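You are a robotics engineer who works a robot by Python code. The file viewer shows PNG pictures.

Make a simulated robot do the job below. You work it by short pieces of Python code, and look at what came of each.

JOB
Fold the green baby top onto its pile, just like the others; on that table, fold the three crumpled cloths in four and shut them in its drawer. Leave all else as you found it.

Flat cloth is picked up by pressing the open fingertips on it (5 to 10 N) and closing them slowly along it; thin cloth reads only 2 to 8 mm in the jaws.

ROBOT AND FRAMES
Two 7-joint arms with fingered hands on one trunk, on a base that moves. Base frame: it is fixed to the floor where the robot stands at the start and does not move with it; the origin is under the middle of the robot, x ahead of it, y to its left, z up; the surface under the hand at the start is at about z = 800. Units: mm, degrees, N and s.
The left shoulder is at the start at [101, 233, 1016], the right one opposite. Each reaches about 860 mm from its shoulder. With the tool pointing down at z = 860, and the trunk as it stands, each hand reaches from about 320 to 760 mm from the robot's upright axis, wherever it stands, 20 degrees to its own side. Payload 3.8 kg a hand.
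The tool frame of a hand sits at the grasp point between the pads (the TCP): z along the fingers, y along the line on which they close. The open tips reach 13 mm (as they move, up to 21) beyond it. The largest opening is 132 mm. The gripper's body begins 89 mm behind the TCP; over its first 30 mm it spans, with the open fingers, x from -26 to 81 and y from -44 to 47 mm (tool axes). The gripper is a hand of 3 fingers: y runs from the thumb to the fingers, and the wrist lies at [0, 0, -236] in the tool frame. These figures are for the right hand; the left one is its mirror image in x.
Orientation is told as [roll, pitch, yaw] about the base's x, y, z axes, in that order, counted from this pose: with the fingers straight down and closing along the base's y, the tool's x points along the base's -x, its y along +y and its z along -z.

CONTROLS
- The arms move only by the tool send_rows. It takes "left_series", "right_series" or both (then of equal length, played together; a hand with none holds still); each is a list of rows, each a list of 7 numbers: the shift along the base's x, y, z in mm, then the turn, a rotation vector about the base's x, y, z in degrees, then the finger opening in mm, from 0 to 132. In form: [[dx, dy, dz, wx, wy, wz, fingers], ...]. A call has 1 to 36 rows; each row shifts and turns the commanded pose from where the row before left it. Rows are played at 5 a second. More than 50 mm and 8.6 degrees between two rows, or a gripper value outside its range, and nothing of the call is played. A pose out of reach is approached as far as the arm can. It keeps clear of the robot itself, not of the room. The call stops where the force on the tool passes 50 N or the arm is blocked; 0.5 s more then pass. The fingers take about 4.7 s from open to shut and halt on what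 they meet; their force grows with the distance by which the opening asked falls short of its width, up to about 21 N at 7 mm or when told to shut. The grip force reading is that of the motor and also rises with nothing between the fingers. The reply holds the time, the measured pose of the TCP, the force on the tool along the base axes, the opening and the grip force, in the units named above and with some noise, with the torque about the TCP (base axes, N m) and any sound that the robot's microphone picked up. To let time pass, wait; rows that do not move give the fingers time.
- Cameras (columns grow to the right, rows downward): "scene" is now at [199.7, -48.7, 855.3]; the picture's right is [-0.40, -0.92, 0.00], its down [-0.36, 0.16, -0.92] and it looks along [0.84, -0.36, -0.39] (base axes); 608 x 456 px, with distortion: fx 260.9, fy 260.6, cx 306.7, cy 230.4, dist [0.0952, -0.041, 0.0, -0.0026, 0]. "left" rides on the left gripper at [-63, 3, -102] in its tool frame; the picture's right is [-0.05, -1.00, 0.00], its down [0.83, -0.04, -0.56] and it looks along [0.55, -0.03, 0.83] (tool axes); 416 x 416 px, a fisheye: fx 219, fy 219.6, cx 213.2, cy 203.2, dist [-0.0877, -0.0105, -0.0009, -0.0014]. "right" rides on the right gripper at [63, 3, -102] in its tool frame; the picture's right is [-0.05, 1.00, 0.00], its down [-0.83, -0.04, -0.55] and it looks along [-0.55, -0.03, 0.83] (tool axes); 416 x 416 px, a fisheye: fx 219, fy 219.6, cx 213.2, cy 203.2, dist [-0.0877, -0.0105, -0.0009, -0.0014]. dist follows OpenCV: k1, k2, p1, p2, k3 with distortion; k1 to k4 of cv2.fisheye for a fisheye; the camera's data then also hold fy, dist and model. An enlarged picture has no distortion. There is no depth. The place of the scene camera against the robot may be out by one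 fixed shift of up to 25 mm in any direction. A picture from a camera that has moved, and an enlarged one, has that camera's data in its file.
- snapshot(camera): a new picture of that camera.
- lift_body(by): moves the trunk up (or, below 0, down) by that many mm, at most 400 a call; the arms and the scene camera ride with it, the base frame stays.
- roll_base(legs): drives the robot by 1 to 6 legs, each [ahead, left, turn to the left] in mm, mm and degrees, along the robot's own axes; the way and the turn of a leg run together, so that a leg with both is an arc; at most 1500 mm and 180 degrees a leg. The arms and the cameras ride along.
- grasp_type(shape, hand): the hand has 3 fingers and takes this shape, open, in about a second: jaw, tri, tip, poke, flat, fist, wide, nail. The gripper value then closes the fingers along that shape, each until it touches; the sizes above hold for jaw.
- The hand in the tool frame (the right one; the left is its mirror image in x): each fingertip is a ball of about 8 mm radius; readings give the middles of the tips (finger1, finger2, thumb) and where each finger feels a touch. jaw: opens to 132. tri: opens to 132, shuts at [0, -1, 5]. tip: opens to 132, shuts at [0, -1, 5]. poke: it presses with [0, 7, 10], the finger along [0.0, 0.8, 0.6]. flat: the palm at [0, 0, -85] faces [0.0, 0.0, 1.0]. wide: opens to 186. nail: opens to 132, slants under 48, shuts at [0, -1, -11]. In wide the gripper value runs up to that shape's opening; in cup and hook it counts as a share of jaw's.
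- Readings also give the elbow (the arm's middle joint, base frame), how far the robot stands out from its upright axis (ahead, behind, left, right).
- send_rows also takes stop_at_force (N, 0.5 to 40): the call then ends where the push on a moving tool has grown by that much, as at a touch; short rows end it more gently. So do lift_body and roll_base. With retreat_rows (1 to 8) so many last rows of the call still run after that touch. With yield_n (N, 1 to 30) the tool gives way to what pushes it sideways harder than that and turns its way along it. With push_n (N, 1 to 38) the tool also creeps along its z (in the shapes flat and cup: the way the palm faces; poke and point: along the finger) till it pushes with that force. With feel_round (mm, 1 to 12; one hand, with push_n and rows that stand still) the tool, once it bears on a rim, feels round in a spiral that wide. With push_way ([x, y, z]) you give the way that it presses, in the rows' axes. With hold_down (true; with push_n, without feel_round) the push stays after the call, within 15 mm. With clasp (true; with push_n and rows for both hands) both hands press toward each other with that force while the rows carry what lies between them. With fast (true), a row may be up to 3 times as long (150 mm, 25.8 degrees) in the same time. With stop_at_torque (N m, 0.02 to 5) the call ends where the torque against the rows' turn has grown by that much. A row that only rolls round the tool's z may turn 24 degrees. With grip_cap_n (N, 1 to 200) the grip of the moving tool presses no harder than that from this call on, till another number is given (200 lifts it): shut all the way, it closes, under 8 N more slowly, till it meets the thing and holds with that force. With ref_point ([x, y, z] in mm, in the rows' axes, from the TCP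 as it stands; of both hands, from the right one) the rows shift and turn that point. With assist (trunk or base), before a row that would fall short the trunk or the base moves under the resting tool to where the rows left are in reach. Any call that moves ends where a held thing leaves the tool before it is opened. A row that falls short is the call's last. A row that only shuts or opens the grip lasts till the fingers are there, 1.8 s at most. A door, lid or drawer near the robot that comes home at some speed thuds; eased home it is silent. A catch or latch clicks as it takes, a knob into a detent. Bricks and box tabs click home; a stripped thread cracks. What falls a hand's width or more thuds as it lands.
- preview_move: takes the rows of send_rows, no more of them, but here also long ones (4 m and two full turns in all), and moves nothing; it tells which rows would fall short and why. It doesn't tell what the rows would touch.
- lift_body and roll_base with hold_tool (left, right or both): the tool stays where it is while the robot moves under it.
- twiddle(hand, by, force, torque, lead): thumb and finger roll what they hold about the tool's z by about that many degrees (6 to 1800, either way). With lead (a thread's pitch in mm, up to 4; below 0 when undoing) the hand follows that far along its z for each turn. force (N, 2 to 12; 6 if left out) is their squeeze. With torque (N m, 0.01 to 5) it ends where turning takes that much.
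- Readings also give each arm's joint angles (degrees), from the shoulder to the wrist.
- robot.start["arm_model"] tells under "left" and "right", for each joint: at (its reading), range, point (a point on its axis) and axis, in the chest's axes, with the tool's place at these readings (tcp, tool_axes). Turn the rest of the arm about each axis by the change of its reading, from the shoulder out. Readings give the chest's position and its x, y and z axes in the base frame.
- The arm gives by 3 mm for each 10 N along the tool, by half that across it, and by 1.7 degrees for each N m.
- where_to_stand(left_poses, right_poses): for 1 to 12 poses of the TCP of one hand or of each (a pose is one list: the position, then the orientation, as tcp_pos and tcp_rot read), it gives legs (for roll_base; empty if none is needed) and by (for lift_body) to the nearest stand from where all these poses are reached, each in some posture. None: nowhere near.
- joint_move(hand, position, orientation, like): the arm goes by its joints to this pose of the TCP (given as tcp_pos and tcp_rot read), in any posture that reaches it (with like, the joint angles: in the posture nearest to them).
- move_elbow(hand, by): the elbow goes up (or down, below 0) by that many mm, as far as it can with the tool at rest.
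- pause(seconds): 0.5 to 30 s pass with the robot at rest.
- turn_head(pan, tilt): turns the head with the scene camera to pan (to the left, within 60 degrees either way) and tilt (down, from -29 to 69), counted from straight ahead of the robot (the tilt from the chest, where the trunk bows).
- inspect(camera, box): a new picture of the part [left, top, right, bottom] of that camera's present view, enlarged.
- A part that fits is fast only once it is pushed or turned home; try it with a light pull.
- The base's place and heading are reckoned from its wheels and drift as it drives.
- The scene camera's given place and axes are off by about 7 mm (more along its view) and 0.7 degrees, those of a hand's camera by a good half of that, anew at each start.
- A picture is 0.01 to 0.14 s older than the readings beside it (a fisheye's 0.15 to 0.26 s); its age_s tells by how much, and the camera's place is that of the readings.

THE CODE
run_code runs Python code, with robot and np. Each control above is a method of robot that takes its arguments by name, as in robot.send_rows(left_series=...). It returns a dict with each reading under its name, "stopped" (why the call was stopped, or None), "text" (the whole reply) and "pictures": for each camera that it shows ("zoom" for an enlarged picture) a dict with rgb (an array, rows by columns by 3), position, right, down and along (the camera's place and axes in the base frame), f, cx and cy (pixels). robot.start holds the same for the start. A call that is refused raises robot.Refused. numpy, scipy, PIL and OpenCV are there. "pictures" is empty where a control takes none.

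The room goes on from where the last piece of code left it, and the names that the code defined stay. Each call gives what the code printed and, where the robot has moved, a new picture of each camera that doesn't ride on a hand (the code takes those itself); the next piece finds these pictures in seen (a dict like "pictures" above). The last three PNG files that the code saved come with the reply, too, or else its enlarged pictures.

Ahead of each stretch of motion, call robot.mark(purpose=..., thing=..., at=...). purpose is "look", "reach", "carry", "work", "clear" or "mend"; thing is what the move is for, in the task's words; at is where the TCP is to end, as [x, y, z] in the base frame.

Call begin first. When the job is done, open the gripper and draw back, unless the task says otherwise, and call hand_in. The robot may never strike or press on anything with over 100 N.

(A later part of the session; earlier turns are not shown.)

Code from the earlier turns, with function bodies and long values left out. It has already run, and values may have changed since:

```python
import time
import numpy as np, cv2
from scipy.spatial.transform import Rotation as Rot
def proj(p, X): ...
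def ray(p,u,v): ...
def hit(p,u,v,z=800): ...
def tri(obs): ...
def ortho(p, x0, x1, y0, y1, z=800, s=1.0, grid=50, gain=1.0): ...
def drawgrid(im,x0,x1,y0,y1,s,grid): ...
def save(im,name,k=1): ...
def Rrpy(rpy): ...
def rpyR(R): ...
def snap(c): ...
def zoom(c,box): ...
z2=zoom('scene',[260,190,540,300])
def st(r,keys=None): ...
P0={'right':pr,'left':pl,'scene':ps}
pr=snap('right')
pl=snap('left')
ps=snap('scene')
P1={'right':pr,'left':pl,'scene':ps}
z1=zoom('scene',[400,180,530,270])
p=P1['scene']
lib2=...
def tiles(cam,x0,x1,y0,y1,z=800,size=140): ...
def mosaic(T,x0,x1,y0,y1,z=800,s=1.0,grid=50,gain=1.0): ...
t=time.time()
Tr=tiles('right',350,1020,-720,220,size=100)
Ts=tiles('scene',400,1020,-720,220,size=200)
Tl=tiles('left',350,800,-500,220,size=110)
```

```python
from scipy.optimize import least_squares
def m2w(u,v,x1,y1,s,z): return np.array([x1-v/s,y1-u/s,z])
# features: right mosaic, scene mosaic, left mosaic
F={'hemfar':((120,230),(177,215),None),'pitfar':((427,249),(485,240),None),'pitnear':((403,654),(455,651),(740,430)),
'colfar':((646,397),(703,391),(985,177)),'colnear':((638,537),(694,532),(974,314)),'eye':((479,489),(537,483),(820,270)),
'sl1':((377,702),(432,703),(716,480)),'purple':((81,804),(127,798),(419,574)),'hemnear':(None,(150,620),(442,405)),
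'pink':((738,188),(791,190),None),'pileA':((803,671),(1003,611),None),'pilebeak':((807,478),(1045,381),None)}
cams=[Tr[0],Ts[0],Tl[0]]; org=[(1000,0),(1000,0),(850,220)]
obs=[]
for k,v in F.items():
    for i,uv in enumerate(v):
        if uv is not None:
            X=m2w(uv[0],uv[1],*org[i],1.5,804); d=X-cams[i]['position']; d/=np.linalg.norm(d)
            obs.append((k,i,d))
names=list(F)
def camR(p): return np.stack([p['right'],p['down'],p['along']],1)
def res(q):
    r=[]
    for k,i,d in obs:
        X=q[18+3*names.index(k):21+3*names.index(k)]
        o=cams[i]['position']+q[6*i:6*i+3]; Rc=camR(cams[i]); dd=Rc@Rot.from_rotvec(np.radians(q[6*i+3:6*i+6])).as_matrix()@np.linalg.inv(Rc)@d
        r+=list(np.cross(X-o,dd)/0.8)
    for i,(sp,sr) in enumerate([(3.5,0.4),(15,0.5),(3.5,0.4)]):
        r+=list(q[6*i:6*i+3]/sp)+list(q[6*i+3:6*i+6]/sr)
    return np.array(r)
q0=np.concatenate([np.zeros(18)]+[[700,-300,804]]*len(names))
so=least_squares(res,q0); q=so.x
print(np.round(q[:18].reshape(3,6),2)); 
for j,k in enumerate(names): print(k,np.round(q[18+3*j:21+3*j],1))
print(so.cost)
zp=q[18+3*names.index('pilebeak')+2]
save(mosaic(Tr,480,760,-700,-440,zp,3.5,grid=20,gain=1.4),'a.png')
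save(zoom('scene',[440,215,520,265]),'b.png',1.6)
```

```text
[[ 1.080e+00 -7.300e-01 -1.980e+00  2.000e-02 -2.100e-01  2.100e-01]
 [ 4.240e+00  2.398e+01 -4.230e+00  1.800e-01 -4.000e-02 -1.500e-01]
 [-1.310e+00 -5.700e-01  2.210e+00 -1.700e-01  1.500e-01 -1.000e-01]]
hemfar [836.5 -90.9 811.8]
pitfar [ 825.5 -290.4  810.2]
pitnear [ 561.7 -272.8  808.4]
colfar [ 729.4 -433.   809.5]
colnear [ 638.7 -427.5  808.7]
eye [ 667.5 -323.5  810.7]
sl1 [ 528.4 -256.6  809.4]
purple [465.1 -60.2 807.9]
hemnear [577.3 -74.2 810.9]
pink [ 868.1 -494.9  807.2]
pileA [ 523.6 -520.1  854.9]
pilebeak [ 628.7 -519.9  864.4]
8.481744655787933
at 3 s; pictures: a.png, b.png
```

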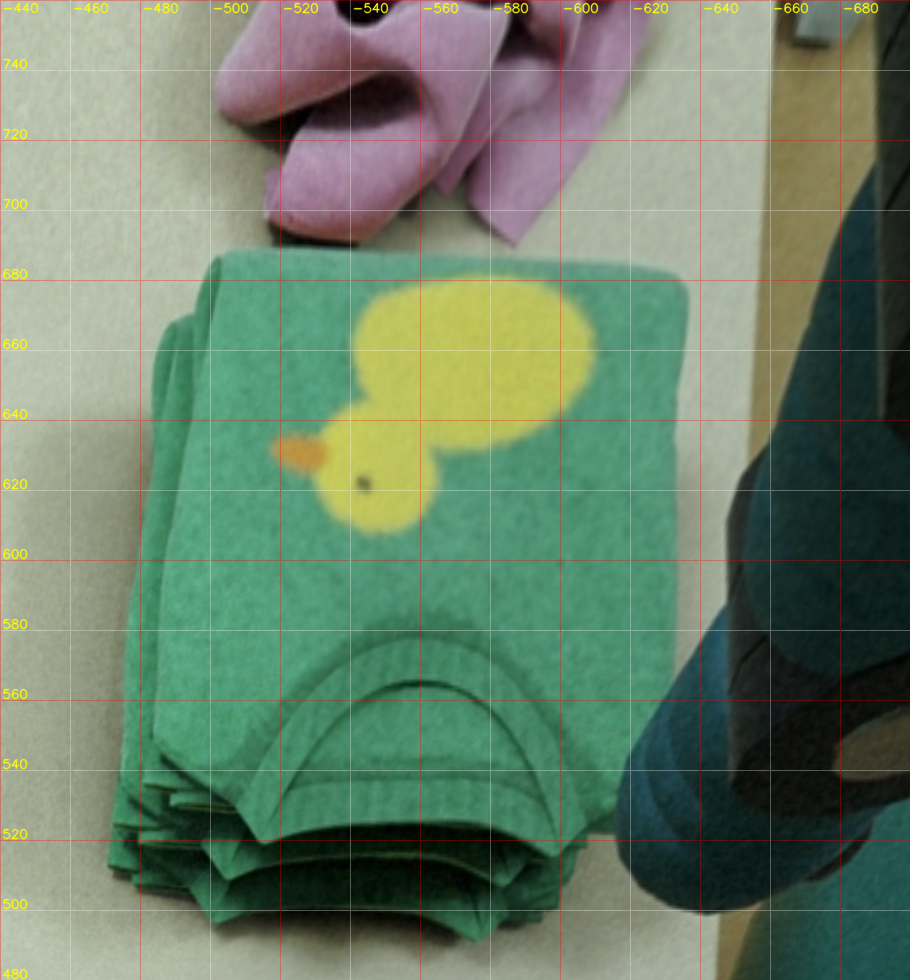

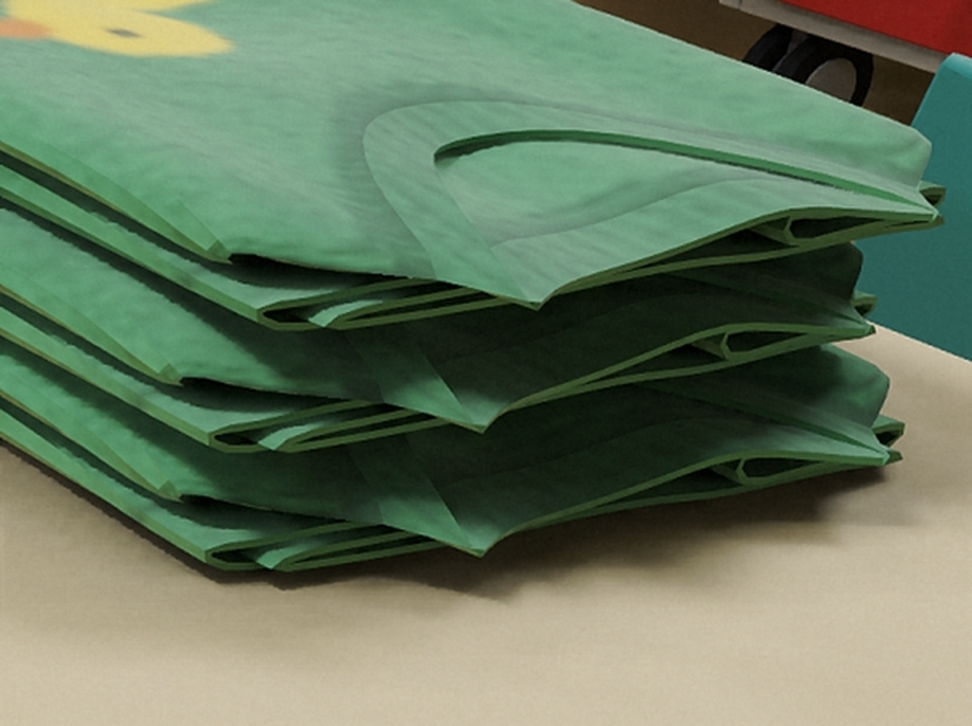

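```python
lib3=r'''
CAL={'scene':(np.array([4.2,24.0,-4.2]),np.array([0.18,-0.04,-0.15])),'right':(np.zeros(3),np.array([0.02,-0.21,0.21])),'left':(np.zeros(3),np.array([-0.17,0.15,-0.1]))}
HEAD=[0.0]
def Rz(a): return Rot.from_euler('z',a,degrees=True).as_matrix()
def fix(p,cam):
    p=dict(p); t,w=CAL[cam]; Rc=np.stack([p['right'],p['down'],p['along']],1)
    p['raw']=(np.array(p['position']),Rc.copy())
    p['position']=np.array(p['position'])+(Rz(HEAD[0])@t if cam=='scene' else Rc@t)
    Rc=Rc@Rot.from_rotvec(np.radians(w)).as_matrix()
    p['right'],p['down'],p['along']=Rc.T
    return p
def snap(c): return fix(robot.snapshot(camera=c)['pictures'][c],c)
def zoom(c,box): return fix(robot.inspect(camera=c,box=[int(b) for b in box])['pictures']['zoom'],c)
def state():
    r=robot.snapshot(camera='scene'); return r
'''
open('lib3.py','w').write(lib3); exec(lib3)
CAL['right']=(camR(Tr[0]).T@q[0:3],q[3:6]); CAL['left']=(camR(Tl[0]).T@q[12:15],q[15:18])
robot.mark(purpose='reach',thing='green baby top',at=[460,-660,1159])
r=robot.roll_base(legs=[[131,-244,-3.7]]); st(r); print(r['stands out'])
HEAD[0]=r['robot x, y, heading'][2]
robot.mark(purpose='look',thing='green baby top')
r=robot.turn_head(pan=0,tilt=45); print(r['text'])
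print(state().keys())
Ts=tiles('scene',380,1020,-720,220,size=200); print(Ts[0]['position'],Ts[0]['along'])
save(mosaic(Ts,350,1020,-720,220,809,1.1),'a.png')
```

```text
{'clock': 5.9, 'left_tcp_pos': [589.4, -215.1, 1116.8], 'left_tcp_rot': [-0.1, -0.3, -3.9], 'left_wrist_force': [-0.3, -0.3, -0.2], 'left_opening': 131.9, 'right_tcp_pos': [455.9, -653.3, 1160.6], 'right_tcp_rot': [0.4, 0.1, -3.1], 'right_wrist_force': [0.2, 0.2, 0.2], 'right_opening': 131.9, 'robot x, y, heading': [120.4, -246.7, -3.5], 'chest position': [103.0, -245.6, 1183.7], 'trunk travel left (down, up)': [-482.0, 0.0]}
[550.0, 280.0, 390.0, 580.0]
clock: 7.2
left_tcp_pos: [589.2, -215.0, 1116.9]
left_tcp_rot: [-0.1, -0.3, -3.9]
left_wrist_force: [-0.1, -0.3, -0.1]
left_torque: [0.05, -0.03, 0.01]
left_opening: 131.9
left_finger_force: 0.1
left_shape: jaw
left_fingertips: [[-12.0, 74.4, 5.0], [11.8, 73.9, 5.3], [-0.4, -75.0, 4.2]]
left_joint angles: [102.5, 41.5, -62.8, 85.2, -79.4, 104.1, -22.5]
left_elbow: [470.0, 49.0, 1275.0]
right_tcp_pos: [455.7, -653.0, 1161.0]
right_tcp_rot: [0.3, 0.0, -3.1]
right_wrist_force: [0.1, 0.0, 0.3]
right_torque: [0.01, 0.02, 0.0]
right_opening: 131.9
right_finger_force: 0.1
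right_shape: jaw
right_fingertips: [[11.9, 74.4, 4.6], [-12.2, 74.2, 4.9], [-0.6, -74.7, 3.8]]
right_joint angles: [-24.9, 125.5, 47.4, 99.1, 123.9, -93.8, -63.6]
right_elbow: [174.0, -749.0, 1361.1]
trunk travel left (down, up): [-482.0, 0.0]
robot x, y, heading: [120.5, -246.8, -3.5]
stands out: [550.0, 280.0, 390.0, 580.0]
chest position: [102.7, -245.2, 1183.7]
chest axes: [[0.991, -0.062, -0.1185], [0.0624, 0.998, 0.0], [0.1182, -0.0074, 0.993]]
head pan, tilt: [0.0, 45.0]
dict_keys(['stopped', 'text', 'taken', 'pictures'])
[ 339.3573311 -235.8011687 1018.9      ] [ 0.70805643 -0.04373806 -0.70477526]
at 7 s; pictures: scene, a.png
```

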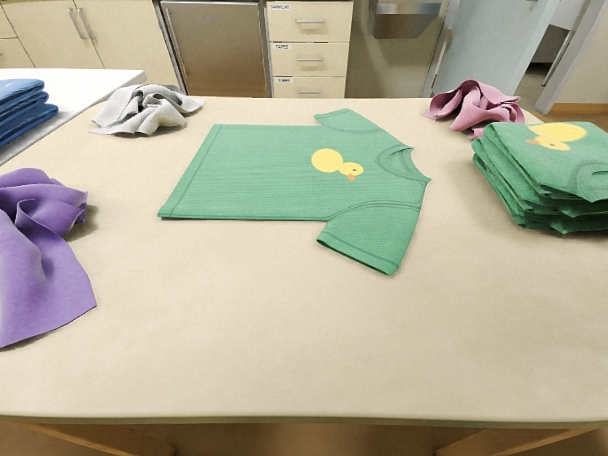

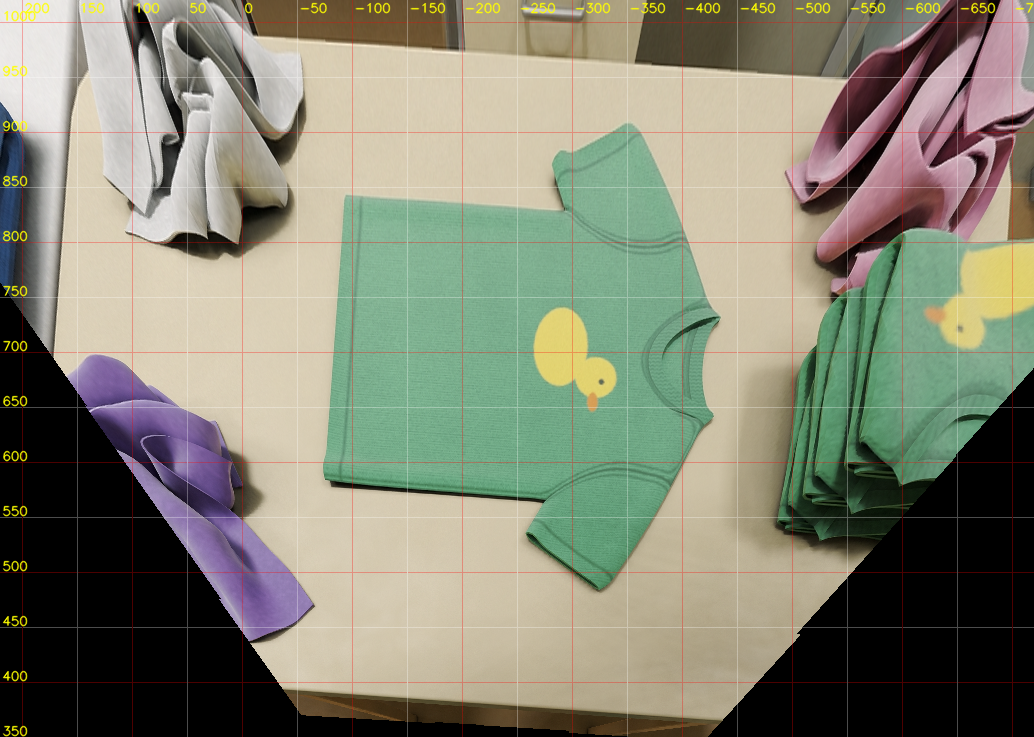

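```python
lib4=r'''
from scipy.spatial.transform import Slerp
from scipy.interpolate import PchipInterpolator
from scipy.optimize import least_squares
AM=robot.start['arm_model']
def fk(h,qd,full=False):
    m=AM[h]; R=np.eye(3); t=np.zeros(3); pts=[]
    for a,p0,ax,qq in zip(m['at'],m['point'],m['axis'],qd):
        p0=np.array(p0); pts.append(R@p0+t); ax=np.array(ax)/np.linalg.norm(ax)
        Rj=Rot.from_rotvec(ax*np.radians(qq-a)).as_matrix()
        t=t+R@(p0-Rj@p0); R=R@Rj
    P=R@np.array(m['tcp'])+t; Rt=R@np.array(m['tool_axes']).T
    return (P,Rt,pts) if full else (P,Rt)
def chest(r=None):
    r=r or LAST[0]; return np.array(r['chest position']),np.array(r['chest axes']).T
def ik(h,P,R,q0,ch=None,w=0.02):
    c,C=ch or chest(); Pc=C.T@(np.array(P)-c); Rc=C.T@R; rg=np.array(AM[h]['range'])
    def f(x):
        p,Rt=fk(h,x); return np.concatenate([p-Pc,np.degrees(Rot.from_matrix(Rt@Rc.T).as_rotvec())*4,w*(x-q0)])
    s=least_squares(f,np.clip(q0,rg[:,0]+3.1,rg[:,1]-3.1),bounds=(rg[:,0]+3,rg[:,1]-3),max_nfev=60)
    return s.x,float(np.linalg.norm(s.fun[:6])),C@fk(h,s.x,True)[2][3]+c
LAST=[None]; CMD={}
def upd(r,hands=('left','right')):
    LAST[0]=r; HEAD[0]=r['robot x, y, heading'][2]
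    for h in hands:
        o=CMD[h][2] if h in CMD else 132.
        CMD[h]=[np.array(r[h+'_tcp_pos'],float),Rrpy(r[h+'_tcp_rot']),o]
def show(r,j=False):
    if r.get('stopped'): print('STOPPED:',r['stopped'])
    for h in ('left','right'):
        print(h[0].upper(),'pos',np.round(r[h+'_tcp_pos'],1).tolist(),'rot',np.round(r[h+'_tcp_rot'],0).tolist(),'F',np.round(r[h+'_wrist_force'],1).tolist(),'open',r[h+'_opening'],'grip',r[h+'_finger_force'],('q '+str(np.round(r[h+'_joint angles']).astype(int).tolist())) if j else '')
    known=('clock','left_','right_','trunk','robot x','stands','chest','head pan')
    ex=[l for l in r['text'].split('\n') if l and not l.startswith(known)]
    ex+=[l for l in r['text'].split('\n') if 'touch' in l and l.startswith(known)]
    if ex: print('  ',ex)
def asR(x):
    x=np.asarray(x,float)
    return x if x.shape==(3,3) else (Rrpy([0,0,float(x)]) if x.ndim==0 else Rrpy(x))
def tilt(yaw,az,ang):
    # fingers lean by ang toward the horizontal direction az (deg)
    ax=np.array([np.sin(np.radians(az)),-np.cos(np.radians(az)),0])
    return Rot.from_rotvec(ax*np.radians(ang)).as_matrix()@Rrpy([0,0,yaw])
def path(h,keys,start=None):
    # keys: (n_rows, pos|None, rot|None, opening|None); smooth through them
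    P,R,o=start or CMD[h]; ts=[0]; Ps=[P]; Rs=[R]; os=[o]
    for n,p,rr,oo in keys:
        ts.append(ts[-1]+n); Ps.append(Ps[-1] if p is None else np.array(p,float)); Rs.append(Rs[-1] if rr is None else asR(rr)); os.append(os[-1] if oo is None else oo)
    t=np.arange(ts[-1]+1)
    if len(ts)>2: Pi=PchipInterpolator(ts,np.array(Ps))(t)
    else:
        s=t/ts[-1]; s=0.5*s+0.5*(3*s*s-2*s**3); Pi=Ps[0]+np.outer(s,Ps[1]-Ps[0])
    Ri=Slerp(ts,Rot.from_matrix(np.array(Rs)))(t); oi=np.interp(t,ts,os)
    rows=[[*(Pi[i+1]-Pi[i]),*np.degrees((Ri[i+1]*Ri[i].inv()).as_rotvec()),float(np.clip(oi[i+1],0,186))] for i in range(ts[-1])]
    return [[round(float(v),3) for v in row] for row in rows],[Pi[-1],Ri[-1].as_matrix(),oi[-1]]
def build(L=None,R=None):
    kw={}; end={}
    for h,k in (('left',L),('right',R)):
        if k: kw[h+'_series'],end[h]=path(h,k)
    n=max(len(v) for v in kw.values())
    for k,v in kw.items():
        while len(v)<n: v.append([0,0,0,0,0,0,v[-1][6]])
    return kw,end,n
def pv(L=None,R=None):
    kw,end,n=build(L,R)
    for k,v in kw.items():
        a=np.array(v); print(k,n,'max step',np.linalg.norm(a[:,:3],axis=1).max().round(1),np.linalg.norm(a[:,3:6],axis=1).max().round(1))
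    if n>36:
        m=int(np.ceil(n/36))
        for k,v in kw.items():
            w=[]
            for i in range(0,n,m):
                b=np.array(v[i:i+m]); Rr=Rot.identity()
                for row in b: Rr=Rot.from_rotvec(np.radians(row[3:6]))*Rr
                w.append([*b[:,:3].sum(0),*np.degrees(Rr.as_rotvec()),b[-1,6]])
            kw[k]=[[float(x) for x in row] for row in w]
    r=robot.preview_move(**kw); print(r['text']); return r
def go(L=None,R=None,j=False,quiet=False,**opt):
    kw,end,n=build(L,R); m=int(np.ceil(n/36)); sz=int(np.ceil(n/m))
    for i in range(0,n,sz):
        r=robot.send_rows(**{k:v[i:i+sz] for k,v in kw.items()},**opt)
        if r['stopped']: break
    upd(r,[])
    for h in end:
        if r['stopped'] or 'push_n' in opt or 'yield_n' in opt or np.linalg.norm(end[h][0]-np.array(r[h+'_tcp_pos']))>6:
            upd(r,[h]); CMD[h][2]=end[h][2] if not r['stopped'] else (kw[h+'_series'][i][6] if kw[h+'_series'][i][6]==end[h][2] else r[h+'_opening'])
        else: CMD[h]=end[h]
    if not quiet: show(r,j)
    return r
'''
open('lib4.py','w').write(lib4); exec(lib4)
upd(r)
for h in ('left','right'):
    p_,R_=fk(h,r[h+'_joint angles']); c,C=chest(); print(np.round(C@p_+c,1),np.round(rpyR(C@R_),1))
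Y=85.7
GL=np.array([634.4,-102.2]); GR=np.array([613.7,-377.4])
kL=[(15,[*GL,900],Y,50),(4,[*GL,842],None,None)]
kR=[(15,[*GR,900],Y,50),(4,[*GR,842],None,None)]
pv(kL,kR)
# posture study
for h,G in (('left',GL),('right',GR)):
    for q0 in ([102,41,-63,85,-79,104,60],[-25,125,47,99,124,-94,-150]):
        qq=np.array(q0,float)
        for P in ([*G,900],[*G,825],[G[0]-80,G[1],1000],[G[0]-150,G[1],1120],[G[0],G[1],960],[G[0]+95,G[1],830]):
            qq,e,el=ik(h,P,asR(Y),qq); print(h,np.round(P),np.round(qq),round(e,1),np.round(el))
        print()
```

```text
[ 589.  -214.7 1116.9] [-0.  -0.3 -4. ]
[ 455.5 -652.9 1161.2] [ 0.4  0.  -3.1]
left_series 19 max step 20.2 6.0
right_series 19 max step 41.9 5.9
right hand would fall short: row 6, 7, 8, 9, 10, 11, 12, 13, 14, 15, 17, 19 (row 6: joint 1, 2 at its end (1 is at the shoulder); short by 30.0 mm and 5.0 degrees; another posture of the arm reaches the last pose; with assist the robot looks for a place from which the rows are in reach)
left fingertips at the last pose, as now bent (base frame): [[562.0, -84.0, 837.0], [560.0, -108.0, 837.0], [709.0, -107.0, 838.0]]
right fingertips at the last pose, as now bent (base frame): [[539.0, -384.0, 837.0], [541.0, -360.0, 837.0], [688.0, -383.0, 838.0]]
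left [ 634. -102.  900.] [ 80.  50. -72.  88. -94.  84.  53.] 0.0 [ 449.  131. 1167.]
left [ 634. -102.  825.] [ 74.  47. -75.  83. -99.  78.  52.] 0.0 [ 448.  121. 1129.]
left [ 554. -102. 1000.] [ 86.  61. -67. 109. -85.  92.  66.] 0.0 [ 428.  168. 1223.]
left [ 484. -102. 1120.] [ 98.  67. -59. 118. -68. 101.  76.] 0.0 [ 406.  178. 1288.]
left [ 634. -102.  960.] [ 87.  53. -72.  89. -88.  88.  53.] 0.0 [ 450.  133. 1206.]
left [ 729. -102.  830.] [ 81.  32. -77.  47. -93.  77.  30.] 0.0 [ 473.   37. 1133.]

left [ 634. -102.  900.] [ -63.  144.   58.  109.  106.  -42. -131.] 114.5 [ 347.  188. 1321.]
left [ 634. -102.  825.] [ -63.  144.   49.  112.  101.  -32. -129.] 150.1 [ 346.  191. 1317.]
left [ 554. -102. 1000.] [ -63.  144.   74.  111.  110.  -64. -125.] 47.4 [ 346.  184. 1327.]
left [ 484. -102. 1120.] [ -58.  144.   90.  111.  120.  -86. -117.] 11.4 [ 337.  176. 1351.]
left [ 634. -102.  960.] [ -63.  144.   65.  105.  110.  -51. -133.] 94.0 [ 347.  186. 1324.]
left [ 729. -102.  830.] [ -63.  144.   50.  105.  106.  -30. -136.] 197.7 [ 346.  190. 1317.]

right [ 614. -377.  900.] [ 83.  41. -73.  84. -95.  85.  61.] 0.0 [ 427. -609. 1163.]
right [ 614. -377.  825.] [  78.   37.  -76.   80. -100.   79.   60.] 0.0 [ 424. -600. 1124.]
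right [ 534. -377. 1000.] [ 90.  51. -68. 106. -86.  93.  75.] 0.0 [ 409. -648. 1219.]
right [ 464. -377. 1120.] [101.  57. -60. 115. -69. 101.  85.] 0.0 [ 388. -659. 1289.]
right [ 614. -377.  960.] [ 90.  43. -73.  86. -89.  88.  62.] 0.0 [ 428. -612. 1204.]
right [ 709. -377.  830.] [ 84.  21. -78.  40. -93.  78.  36.] 0.0 [ 446. -506. 1131.]

right [ 614. -377.  900.] [ -63.  144.   61.  114.  103.  -39. -122.] 151.6 [ 291. -704. 1322.]
right [ 614. -377.  825.] [ -63.  144.   53.  117.   97.  -30. -119.] 186.1 [ 291. -707. 1319.]
right [ 534. -377. 1000.] [ -63.  144.   76.  117.  108.  -58. -116.] 83.4 [ 291. -700. 1329.]
right [ 464. -377. 1120.] [ -56.  144.   90.  116.  121.  -79. -111.] 45.1 [ 279. -691. 1357.]
right [ 614. -377.  960.] [ -63.  144.   69.  111.  107.  -47. -123.] 131.3 [ 291. -702. 1325.]
right [ 709. -377.  830.] [ -63.  144.   54.  110.  101.  -28. -126.] 235.1 [ 291. -706. 1319.]
at 7 s; pictures: scene
```

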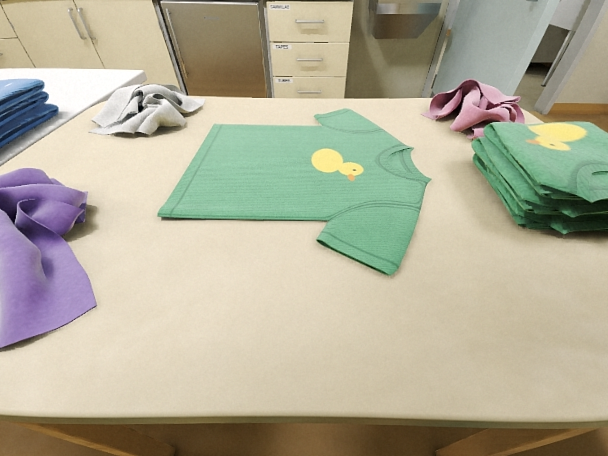

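```python
tgt=[*GR,990]
qq,e,el=ik('right',tgt,asR(Y),np.array([90,43,-73,86,-89,88,62.])); print(np.round(qq),e)
q0=np.array(LAST[0]['right_joint angles']); c,C=chest()
for s in np.linspace(0,1,11):
    p_,R_,pts=fk('right',q0+(qq-q0)*s,True); print(round(s,1),np.round(C@p_+c),np.round(C@pts[3]+c),np.round(C@pts[5]+c))
robot.mark(purpose='reach',thing='green baby top (shoulder)',at=[*GR,828])
try:
    r=robot.joint_move(hand='right',position=[float(v) for v in tgt],orientation=[0,0,Y],like=[float(v) for v in qq]); upd(r,['right']); show(r,True); print(r['clock'])
except robot.Refused as e: print('REF',e)
```

```text
[ 92.  44. -72.  86. -87.  91.  61.] 0.0005490130801266815
0.0 [ 456. -653. 1161.] [ 174. -749. 1361.] [ 455. -655. 1398.]
0.1 [ 537. -753. 1183.] [ 144. -772. 1333.] [ 432. -719. 1391.]
0.2 [ 595. -836. 1223.] [ 129. -792. 1294.] [ 419. -769. 1365.]
0.3 [ 638. -872. 1261.] [ 133. -805. 1250.] [ 423. -799. 1325.]
0.4 [ 679. -843. 1286.] [ 156. -809. 1207.] [ 446. -805. 1279.]
0.5 [ 713. -747. 1291.] [ 194. -803. 1172.] [ 485. -782. 1239.]
0.6 [ 723. -604. 1266.] [ 244. -786. 1150.] [ 532. -732. 1211.]
0.7 [ 695. -454. 1205.] [ 299. -757. 1144.] [ 576. -658. 1199.]
0.8 [ 644. -353. 1113.] [ 352. -717. 1155.] [ 607. -568. 1201.]
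0.9 [ 606. -332. 1023.] [ 397. -668. 1181.] [ 620. -472. 1213.]
1.0 [ 614. -377.  990.] [ 427. -611. 1219.] [ 614. -377. 1226.]
L pos [589.2, -215.0, 1117.0] rot [-0.0, -0.0, -4.0] F [-0.2, 0.5, -0.5] open 131.9 grip 0.1 q [102, 42, -63, 85, -80, 104, -22]
R pos [614.2, -377.8, 991.3] rot [-0.0, -0.0, 86.0] F [-0.2, 0.1, 0.1] open 131.9 grip 0.1 q [92, 44, -72, 86, -87, 91, 62]
14.0
at 14 s; pictures: scene
```

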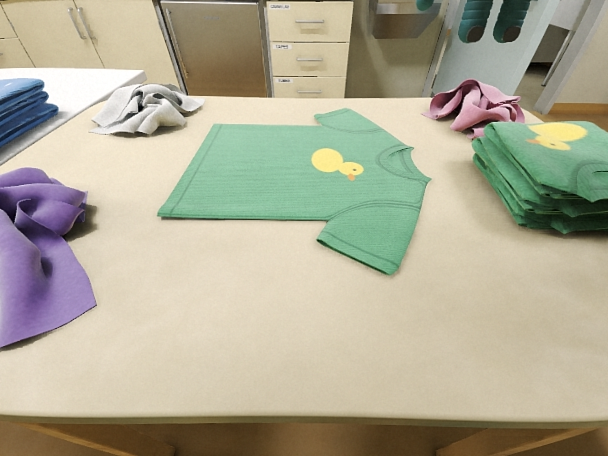

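```python
robot.mark(purpose='reach',thing='green baby top (hem and shoulder on the near fold line)',at=[*GL,842])
kL=[(14,[*GL,900],Y,56),(4,[*GL,842],None,50)]
kR=[(14,[*GR,890],Y,56),(4,[*GR,842],None,50)]
pv(kL,kR)
r=go(kL,kR,j=True); print(r['left_fingertips'],r['right_fingertips'])
def tips(h,r=None):
    r=r or LAST[0]; return np.array(r[h+'_tcp_pos'])+np.array(r[h+'_fingertips'])@Rrpy(r[h+'_tcp_rot']).T
def marktips(p,hs=('left','right'),k=1):
    im=cv2.resize(p['rgb'],None,fx=k,fy=k,interpolation=cv2.INTER_CUBIC) if k!=1 else p['rgb'].copy()
    for h in hs:
        for t in tips(h):
            u=(proj(p,t)+.5)*k-.5; rad=8*p['f']*k/max(20,np.dot(t-p['position'],p['along']))
            if abs(u).max()<5000: cv2.circle(im,(int(round(u[0])),int(round(u[1]))),int(rad),(255,0,0),1,cv2.LINE_AA)
    return im
def zat(X,w=150,cam='scene'):
    p=snap(cam); H,W=p['rgb'].shape[:2]; u,v=proj(p,np.array(X,float)); hh=w*H/W
    u=np.clip(u,w/2,W-w/2); v=np.clip(v,hh/2,H-hh/2)
    return zoom(cam,[u-w/2,v-hh/2,u+w/2,v+hh/2])
def side(*ims):
    ims=[i['rgb'] if isinstance(i,dict) else i for i in ims]; H=max(i.shape[0] for i in ims)
    return np.concatenate([np.pad(i,((0,H-i.shape[0]),(0,4),(0,0))) for i in ims],1)
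za=zat([*GL,825]); zb=zat([*GR,825])
save(side(marktips(za),marktips(zb)),'a.png')
save(side(marktips(snap('left'),['left'],1.5),marktips(snap('right'),['right'],1.5)),'b.png')
print(tips('left').round(1),tips('right').round(1))
```

```text
left_series 18 max step 22.1 6.4
right_series 18 max step 13.1 0.0
every row is in reach
left fingertips at the last pose, as now bent (base frame): [[561.0, -84.0, 837.0], [560.0, -108.0, 837.0], [709.0, -107.0, 838.0]]
right fingertips at the last pose, as now bent (base frame): [[539.0, -384.0, 838.0], [540.0, -360.0, 837.0], [688.0, -383.0, 838.0]]
L pos [634.0, -101.8, 842.3] rot [-0.0, -0.0, 86.0] F [-0.3, 0.1, 0.2] open 50.7 grip 0.0 q [78, 48, -79, 85, -96, 76, 52]
R pos [613.5, -377.7, 842.0] rot [-0.0, -0.0, 86.0] F [0.3, 0.1, 0.4] open 49.6 grip 0.0 q [80, 38, -78, 82, -97, 78, 60]
   ["left joints allow a turn about the tool's z of: [220.0, -120.0]", "right joints allow a turn about the tool's z of: [110.0, -230.0]"]
[[-12.0, 33.1, 5.0], [11.9, 32.9, 5.2], [0.0, -34.2, 4.2]] [[12.4, 33.0, 5.5], [-12.5, 33.3, 6.0], [0.9, -34.0, 4.0]]
[[ 602.   -87.2  837.3]
 [ 600.3 -111.1  837. ]
 [ 668.1 -104.5  838.2]] [[ 579.7 -387.7  836.4]
 [ 581.2 -362.8  835.9]
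 [ 647.4 -381.   838.1]]
at 19 s; pictures: scene, a.png, b.png
```

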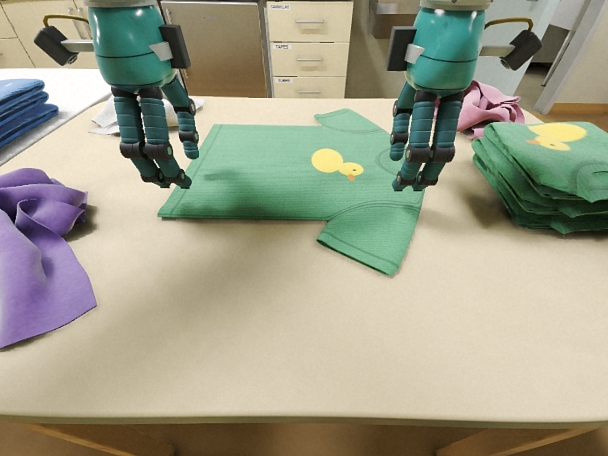

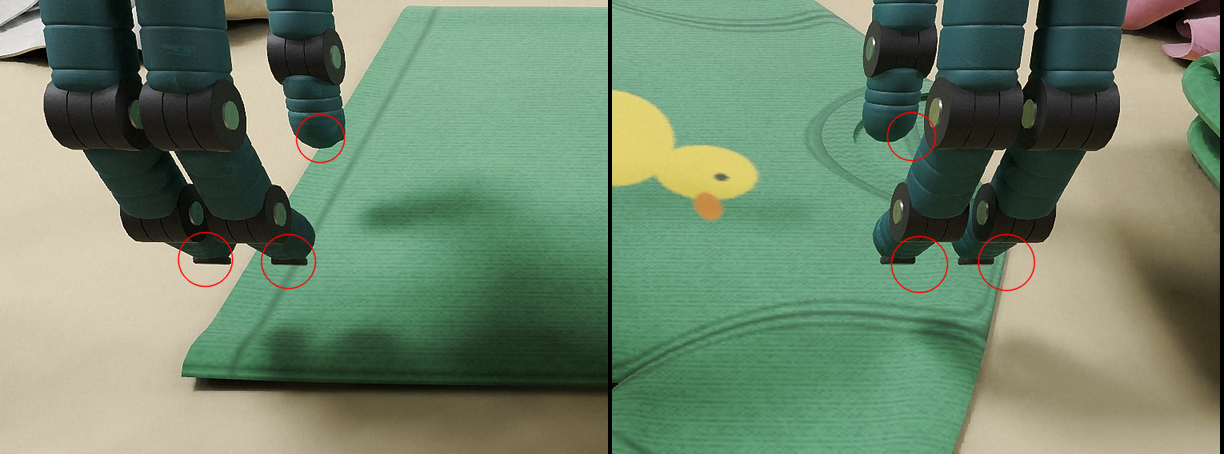

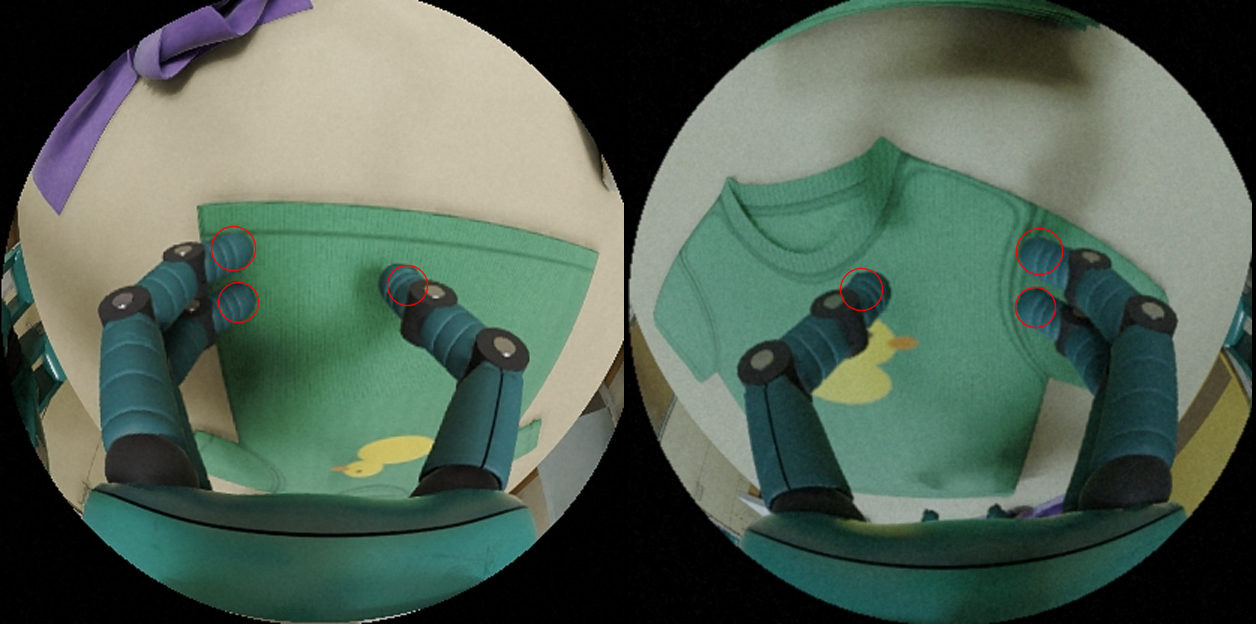

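```python
def handview(h,z=808,half=110,s=2.7,grid=20,ctr=None,size=130):
    c=np.array(LAST[0][h+'_tcp_pos']) if ctr is None else ctr
    x0,x1,y0,y1=[int(v) for v in (c[0]-half,c[0]+half,c[1]-half,c[1]+half)]
    T=tiles(h,x0,x1,y0,y1,z,size=size)
    im=mosaic(T,x0,x1,y0,y1,z,s,grid,gain=1.3 if h=='right' else 1.1)
    for t in tips(h): cv2.circle(im,(int((y1-t[1])*s),int((x1-t[0])*s)),int(8*s),(255,0,0),1,cv2.LINE_AA)
    return im
save(side(handview('left'),handview('right')),'a.png')
```

```text
at 19 s; pictures: a.png
```

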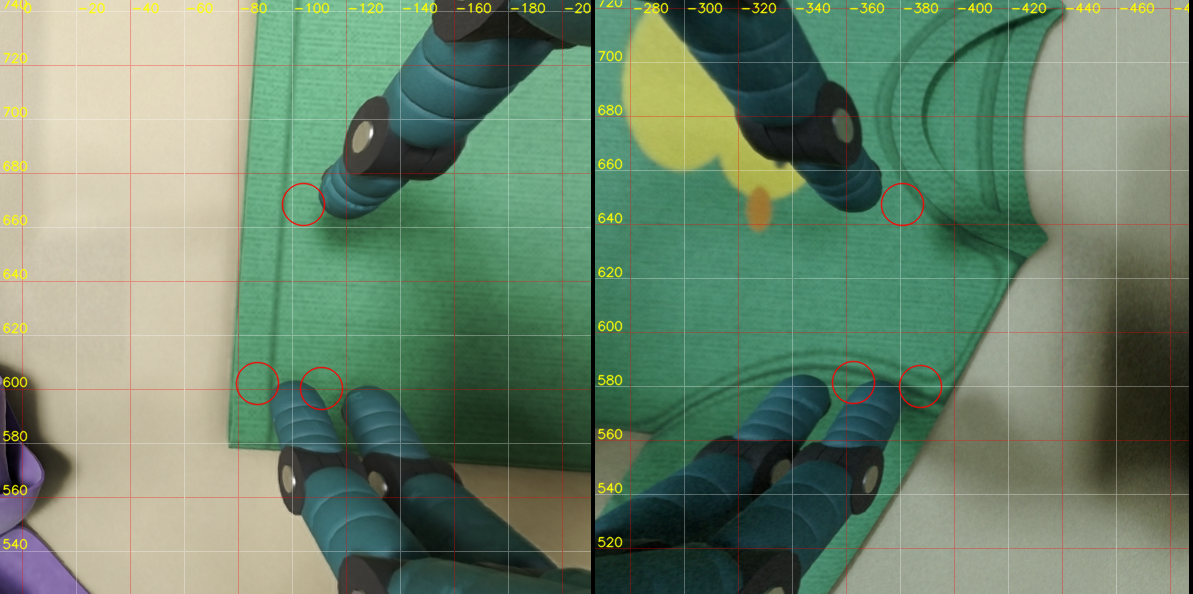

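```python
GR=np.array([606.5,-375.0])
r=go([(3,[*GL,828],None,None)],[(3,[*GR,828],None,None)],quiet=True)
r=go([(6,None,None,None)],[(6,None,None,None)],push_n=7)
print(r['text'])
za=zat([*GL,815]); zb=zat([*GR,815])
save(side(marktips(za),marktips(zb)),'a.png')
```

```text
L pos [634.5, -101.7, 815.9] rot [0.0, -0.0, 86.0] F [-0.5, 1.4, 10.3] open 50.2 grip 0.0 
R pos [605.4, -374.9, 815.2] rot [0.0, -0.0, 86.0] F [0.0, -1.5, 9.2] open 50.0 grip 0.1 
   ["left joints allow a turn about the tool's z of: [220.0, -120.0]", "right joints allow a turn about the tool's z of: [110.0, -230.0]"]
clock: 21.6
left_tcp_pos: [634.5, -101.7, 815.9]
left_tcp_rot: [0.1, -0.2, 85.5]
left_wrist_force: [-0.5, 1.4, 10.3]
left_mean force: [-0.39, 0.39, 2.84]
left_torque: [0.06, 0.2, -0.02]
left_opening: 50.2
left_finger_force: 0.0
left_shape: jaw
left_fingertips: [[-12.0, 33.1, 5.0], [11.9, 32.9, 5.2], [0.0, -34.2, 4.2]]
left_joint angles: [76.2, 46.2, -79.8, 82.0, -97.0, 74.3, 51.1]
left_elbow: [450.9, 116.0, 1137.1]
right_tcp_pos: [605.4, -374.9, 815.2]
right_tcp_rot: [0.1, -0.1, 86.1]
right_wrist_force: [0.0, -1.5, 9.2]
right_mean force: [0.05, -0.36, 2.66]
right_torque: [0.07, 0.29, 0.04]
right_opening: 50.0
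right_finger_force: 0.1
right_shape: jaw
right_fingertips: [[11.9, 32.1, 5.2], [-11.9, 31.6, 5.0], [0.9, -34.0, 4.0]]
right_joint angles: [78.0, 37.0, -79.5, 80.7, -99.1, 76.2, 60.5]
right_elbow: [424.0, -600.0, 1126.0]
left joints allow a turn about the tool's z of: [220.0, -120.0]
right joints allow a turn about the tool's z of: [110.0, -230.0]
trunk travel left (down, up): [-482.0, 0.0]
robot x, y, heading: [120.5, -246.8, -3.5]
stands out: [570.0, 280.0, 460.0, 400.0]
chest position: [101.3, -245.1, 1184.1]
chest axes: [[0.9914, -0.062, -0.115], [0.0624, 0.9981, 0.0001], [0.1148, -0.0073, 0.9934]]
head pan, tilt: [0.0, 45.0]
at 22 s; pictures: scene, a.png
```

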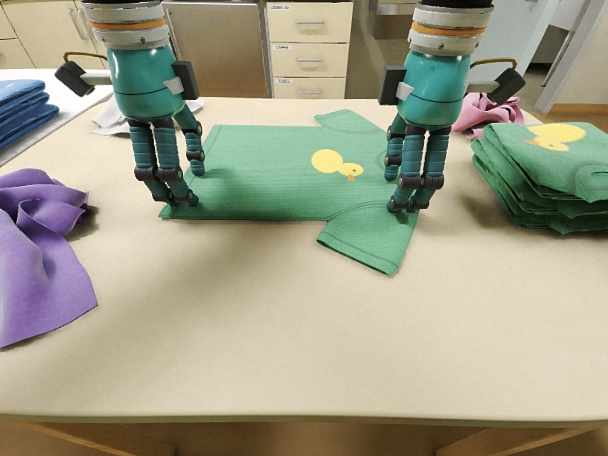

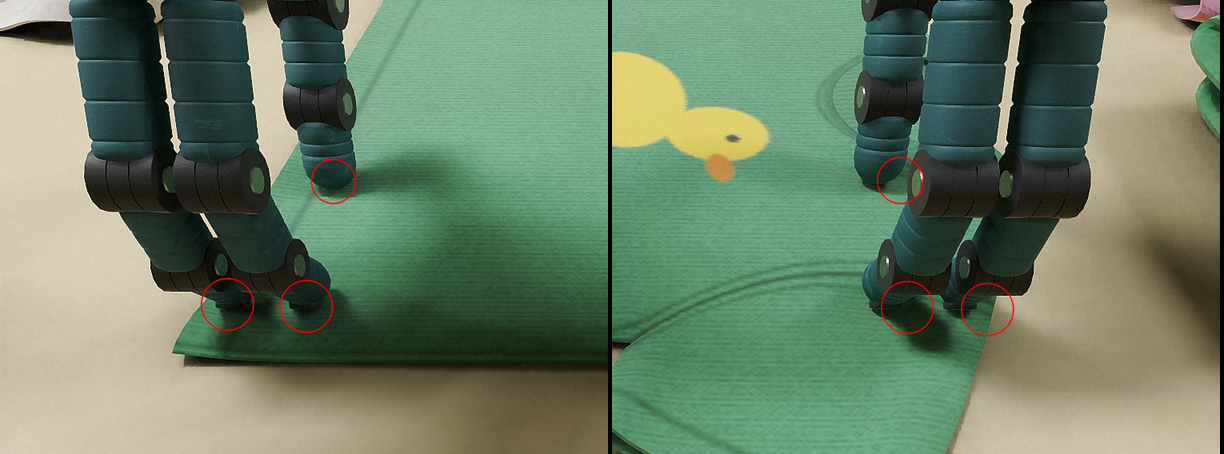

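```python
robot.mark(purpose='work',thing='green baby top (pinch the fold line)',at=[*GL,816])
k=[(13,None,None,0),(2,None,None,0)]
r=go(k,k,push_n=7)
print(r['left_fingertips'],r['right_fingertips'])
za=zat([*GL,825]); zb=zat([*GR,825])
save(side(za,zb),'a.png')
save(side(zoom('left',[110,70,310,270]),zoom('right',[110,70,310,270])),'b.png',1.3)
```

```text
L pos [634.7, -102.2, 814.3] rot [-0.0, -0.0, 86.0] F [-0.9, 0.2, 7.7] open 8.0 grip 20.9 
R pos [605.7, -374.0, 813.1] rot [-0.0, -0.0, 86.0] F [-0.3, 0.5, 7.1] open 8.2 grip 21.1 
   ["left joints allow a turn about the tool's z of: [220.0, -120.0]", "right joints allow a turn about the tool's z of: [110.0, -230.0]"]
[[-11.3, 8.4, 4.3], [12.3, 8.7, 4.2], [-0.2, -8.3, 2.4]] [[12.0, 8.2, 3.0], [-12.1, 8.3, 3.0], [-0.2, -8.2, 1.8]]
at 30 s; pictures: scene, a.png, b.png
```

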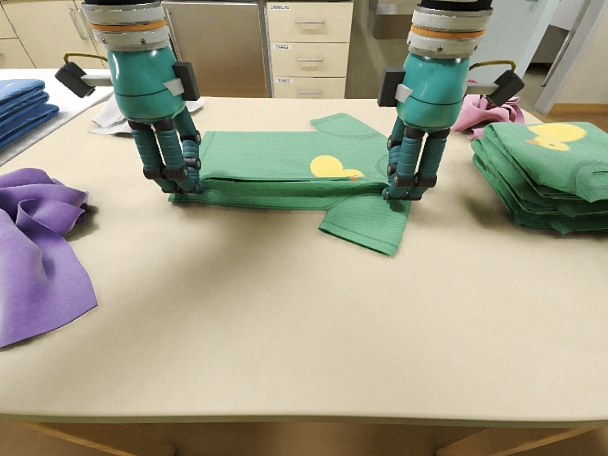

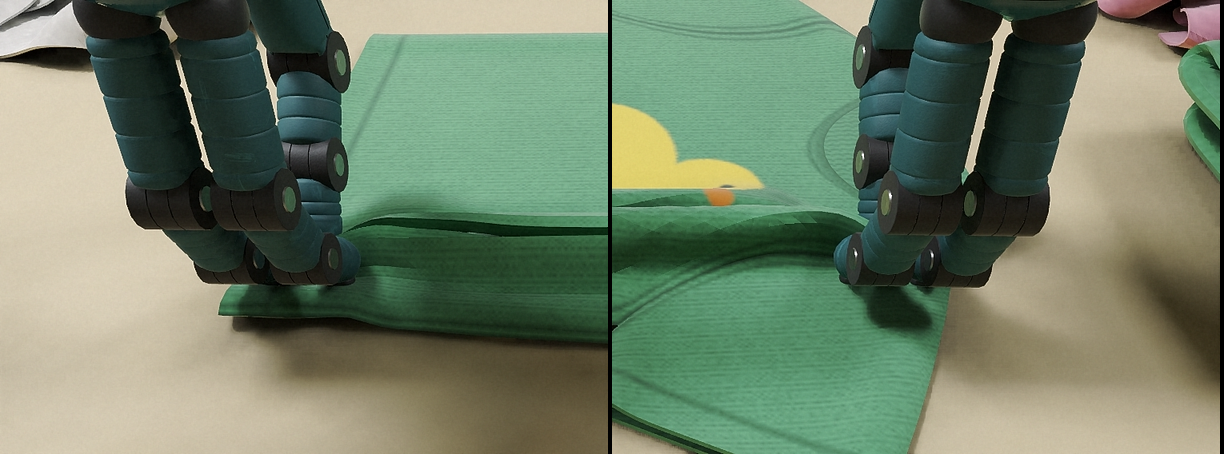

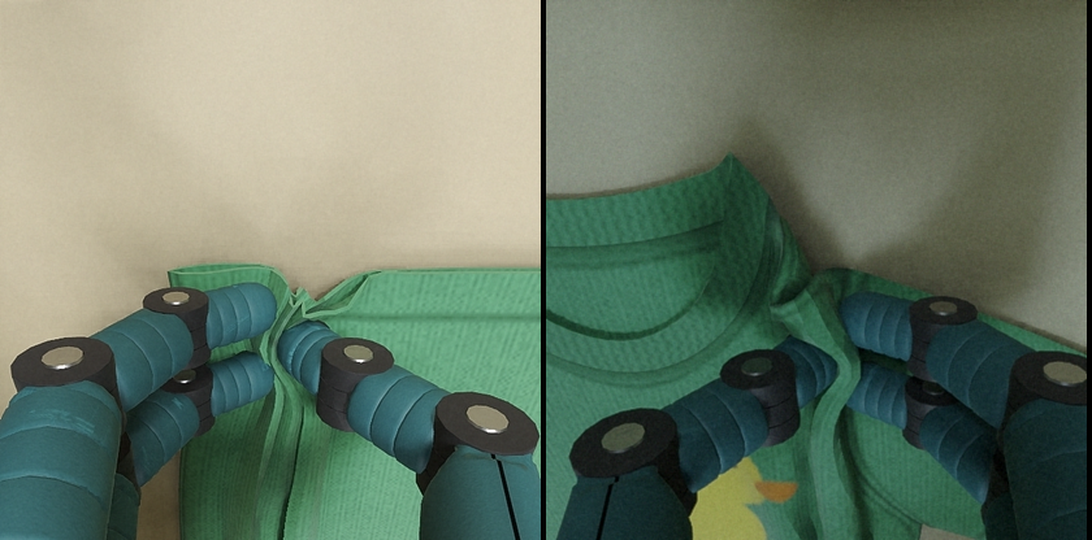

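```python
d=GR-GL; print(np.linalg.norm(d),np.degrees(np.arctan2(d[1],d[0])))
n_=np.array([np.cos(np.radians(-4.3)),np.sin(np.radians(-4.3))])
def both(seq,oL=None,oR=None):
    return [(n,[*((GL if oL is None else oL)+s*n_),z],R,o) for n,s,z,R,o in seq],[(n,[*((GR if oR is None else oR)+s*n_),z],R,o) for n,s,z,R,o in seq]
seq=[(4,0,860,None,0),(7,-80,990,None,0),(8,-185,1115,None,0)]
pv(*both(seq+[(10,-20,980,None,0),(7,140,830,None,0)]))
robot.mark(purpose='work',thing='green baby top (lift by the fold line to turn it over)',at=[*(GL-185*n_),1115])
r=go(*both(seq[:2]))
save(side(snap('left'),snap('right')),'b.png',1.5)
```

```text
274.22299320078906 -95.83949231151745
left_series 36 max step 35.1 0.0
right_series 36 max step 35.1 0.0
left hand would fall short: row 36 (row 36: the arm is stretched; short by 15.0 mm and 0.0 degrees; the last pose is in reach with the trunk moved by -100.0 mm; with assist the robot looks for a place from which the rows are in reach)
right hand would fall short: row 36 (row 36: the arm is stretched; short by 18.0 mm and 0.0 degrees; the last pose is in reach with the trunk moved by -100.0 mm; with assist the robot looks for a place from which the rows are in reach)
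left fingertips at the last pose, as now bent (base frame): [[767.0, -100.0, 822.0], [765.0, -124.0, 822.0], [783.0, -113.0, 824.0]]
right fingertips at the last pose, as now bent (base frame): [[738.0, -398.0, 824.0], [739.0, -374.0, 824.0], [755.0, -387.0, 825.0]]
L pos [554.1, -95.7, 986.1] rot [-0.0, -0.0, 86.0] F [-0.2, -0.5, -0.1] open 7.2 grip 21.7 
R pos [526.9, -370.1, 986.7] rot [0.0, 0.0, 86.0] F [0.1, 0.6, 0.3] open 6.1 grip 21.4 
   ["left joints allow a turn about the tool's z of: [230.0, -100.0]", "right joints allow a turn about the tool's z of: [90.0, -240.0]"]
at 33 s; pictures: scene, b.png
```

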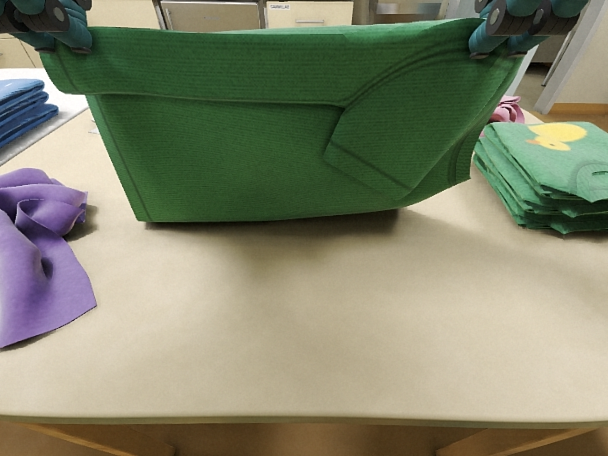

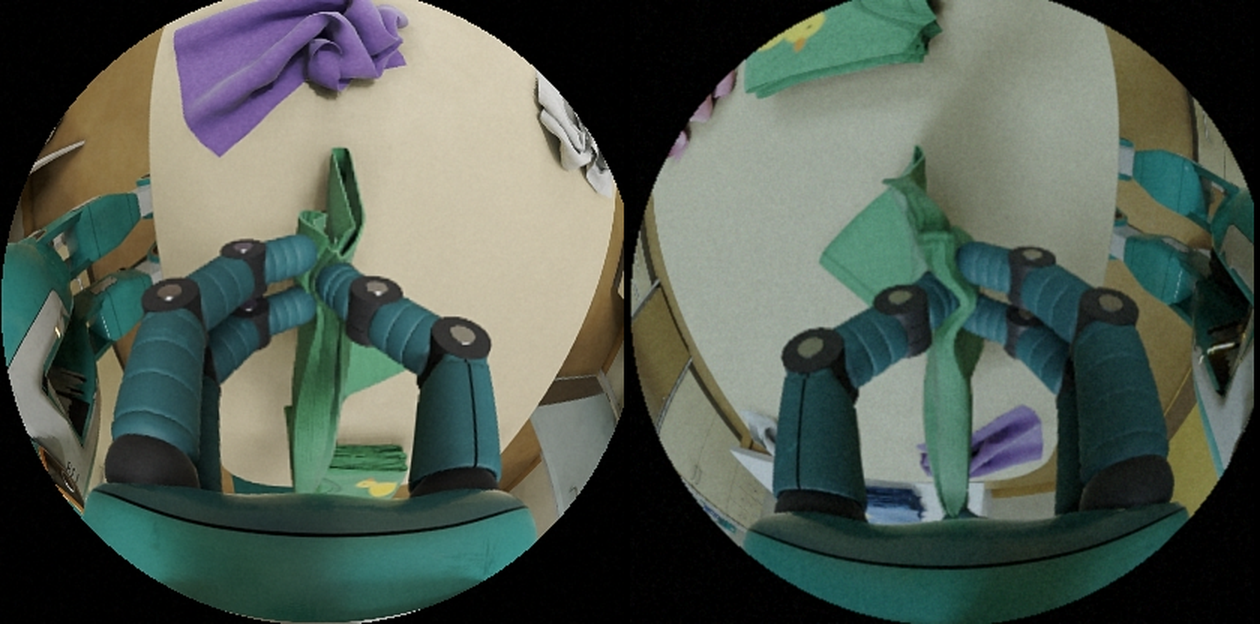

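```python
r=go(*both([(7,-180,1088,None,0)]))
save(side(snap('left'),snap('right')),'b.png',1.5)
```

```text
L pos [454.1, -88.0, 1083.3] rot [0.0, -0.0, 86.0] F [0.0, -0.9, -0.1] open 7.2 grip 21.2 
R pos [426.8, -362.4, 1084.6] rot [0.0, 0.0, 86.0] F [0.1, 0.7, -0.2] open 6.1 grip 21.2 
   ["left joints allow a turn about the tool's z of: [250.0, -100.0]", "right joints allow a turn about the tool's z of: [80.0, -270.0]"]
at 36 s; pictures: scene, b.png
```

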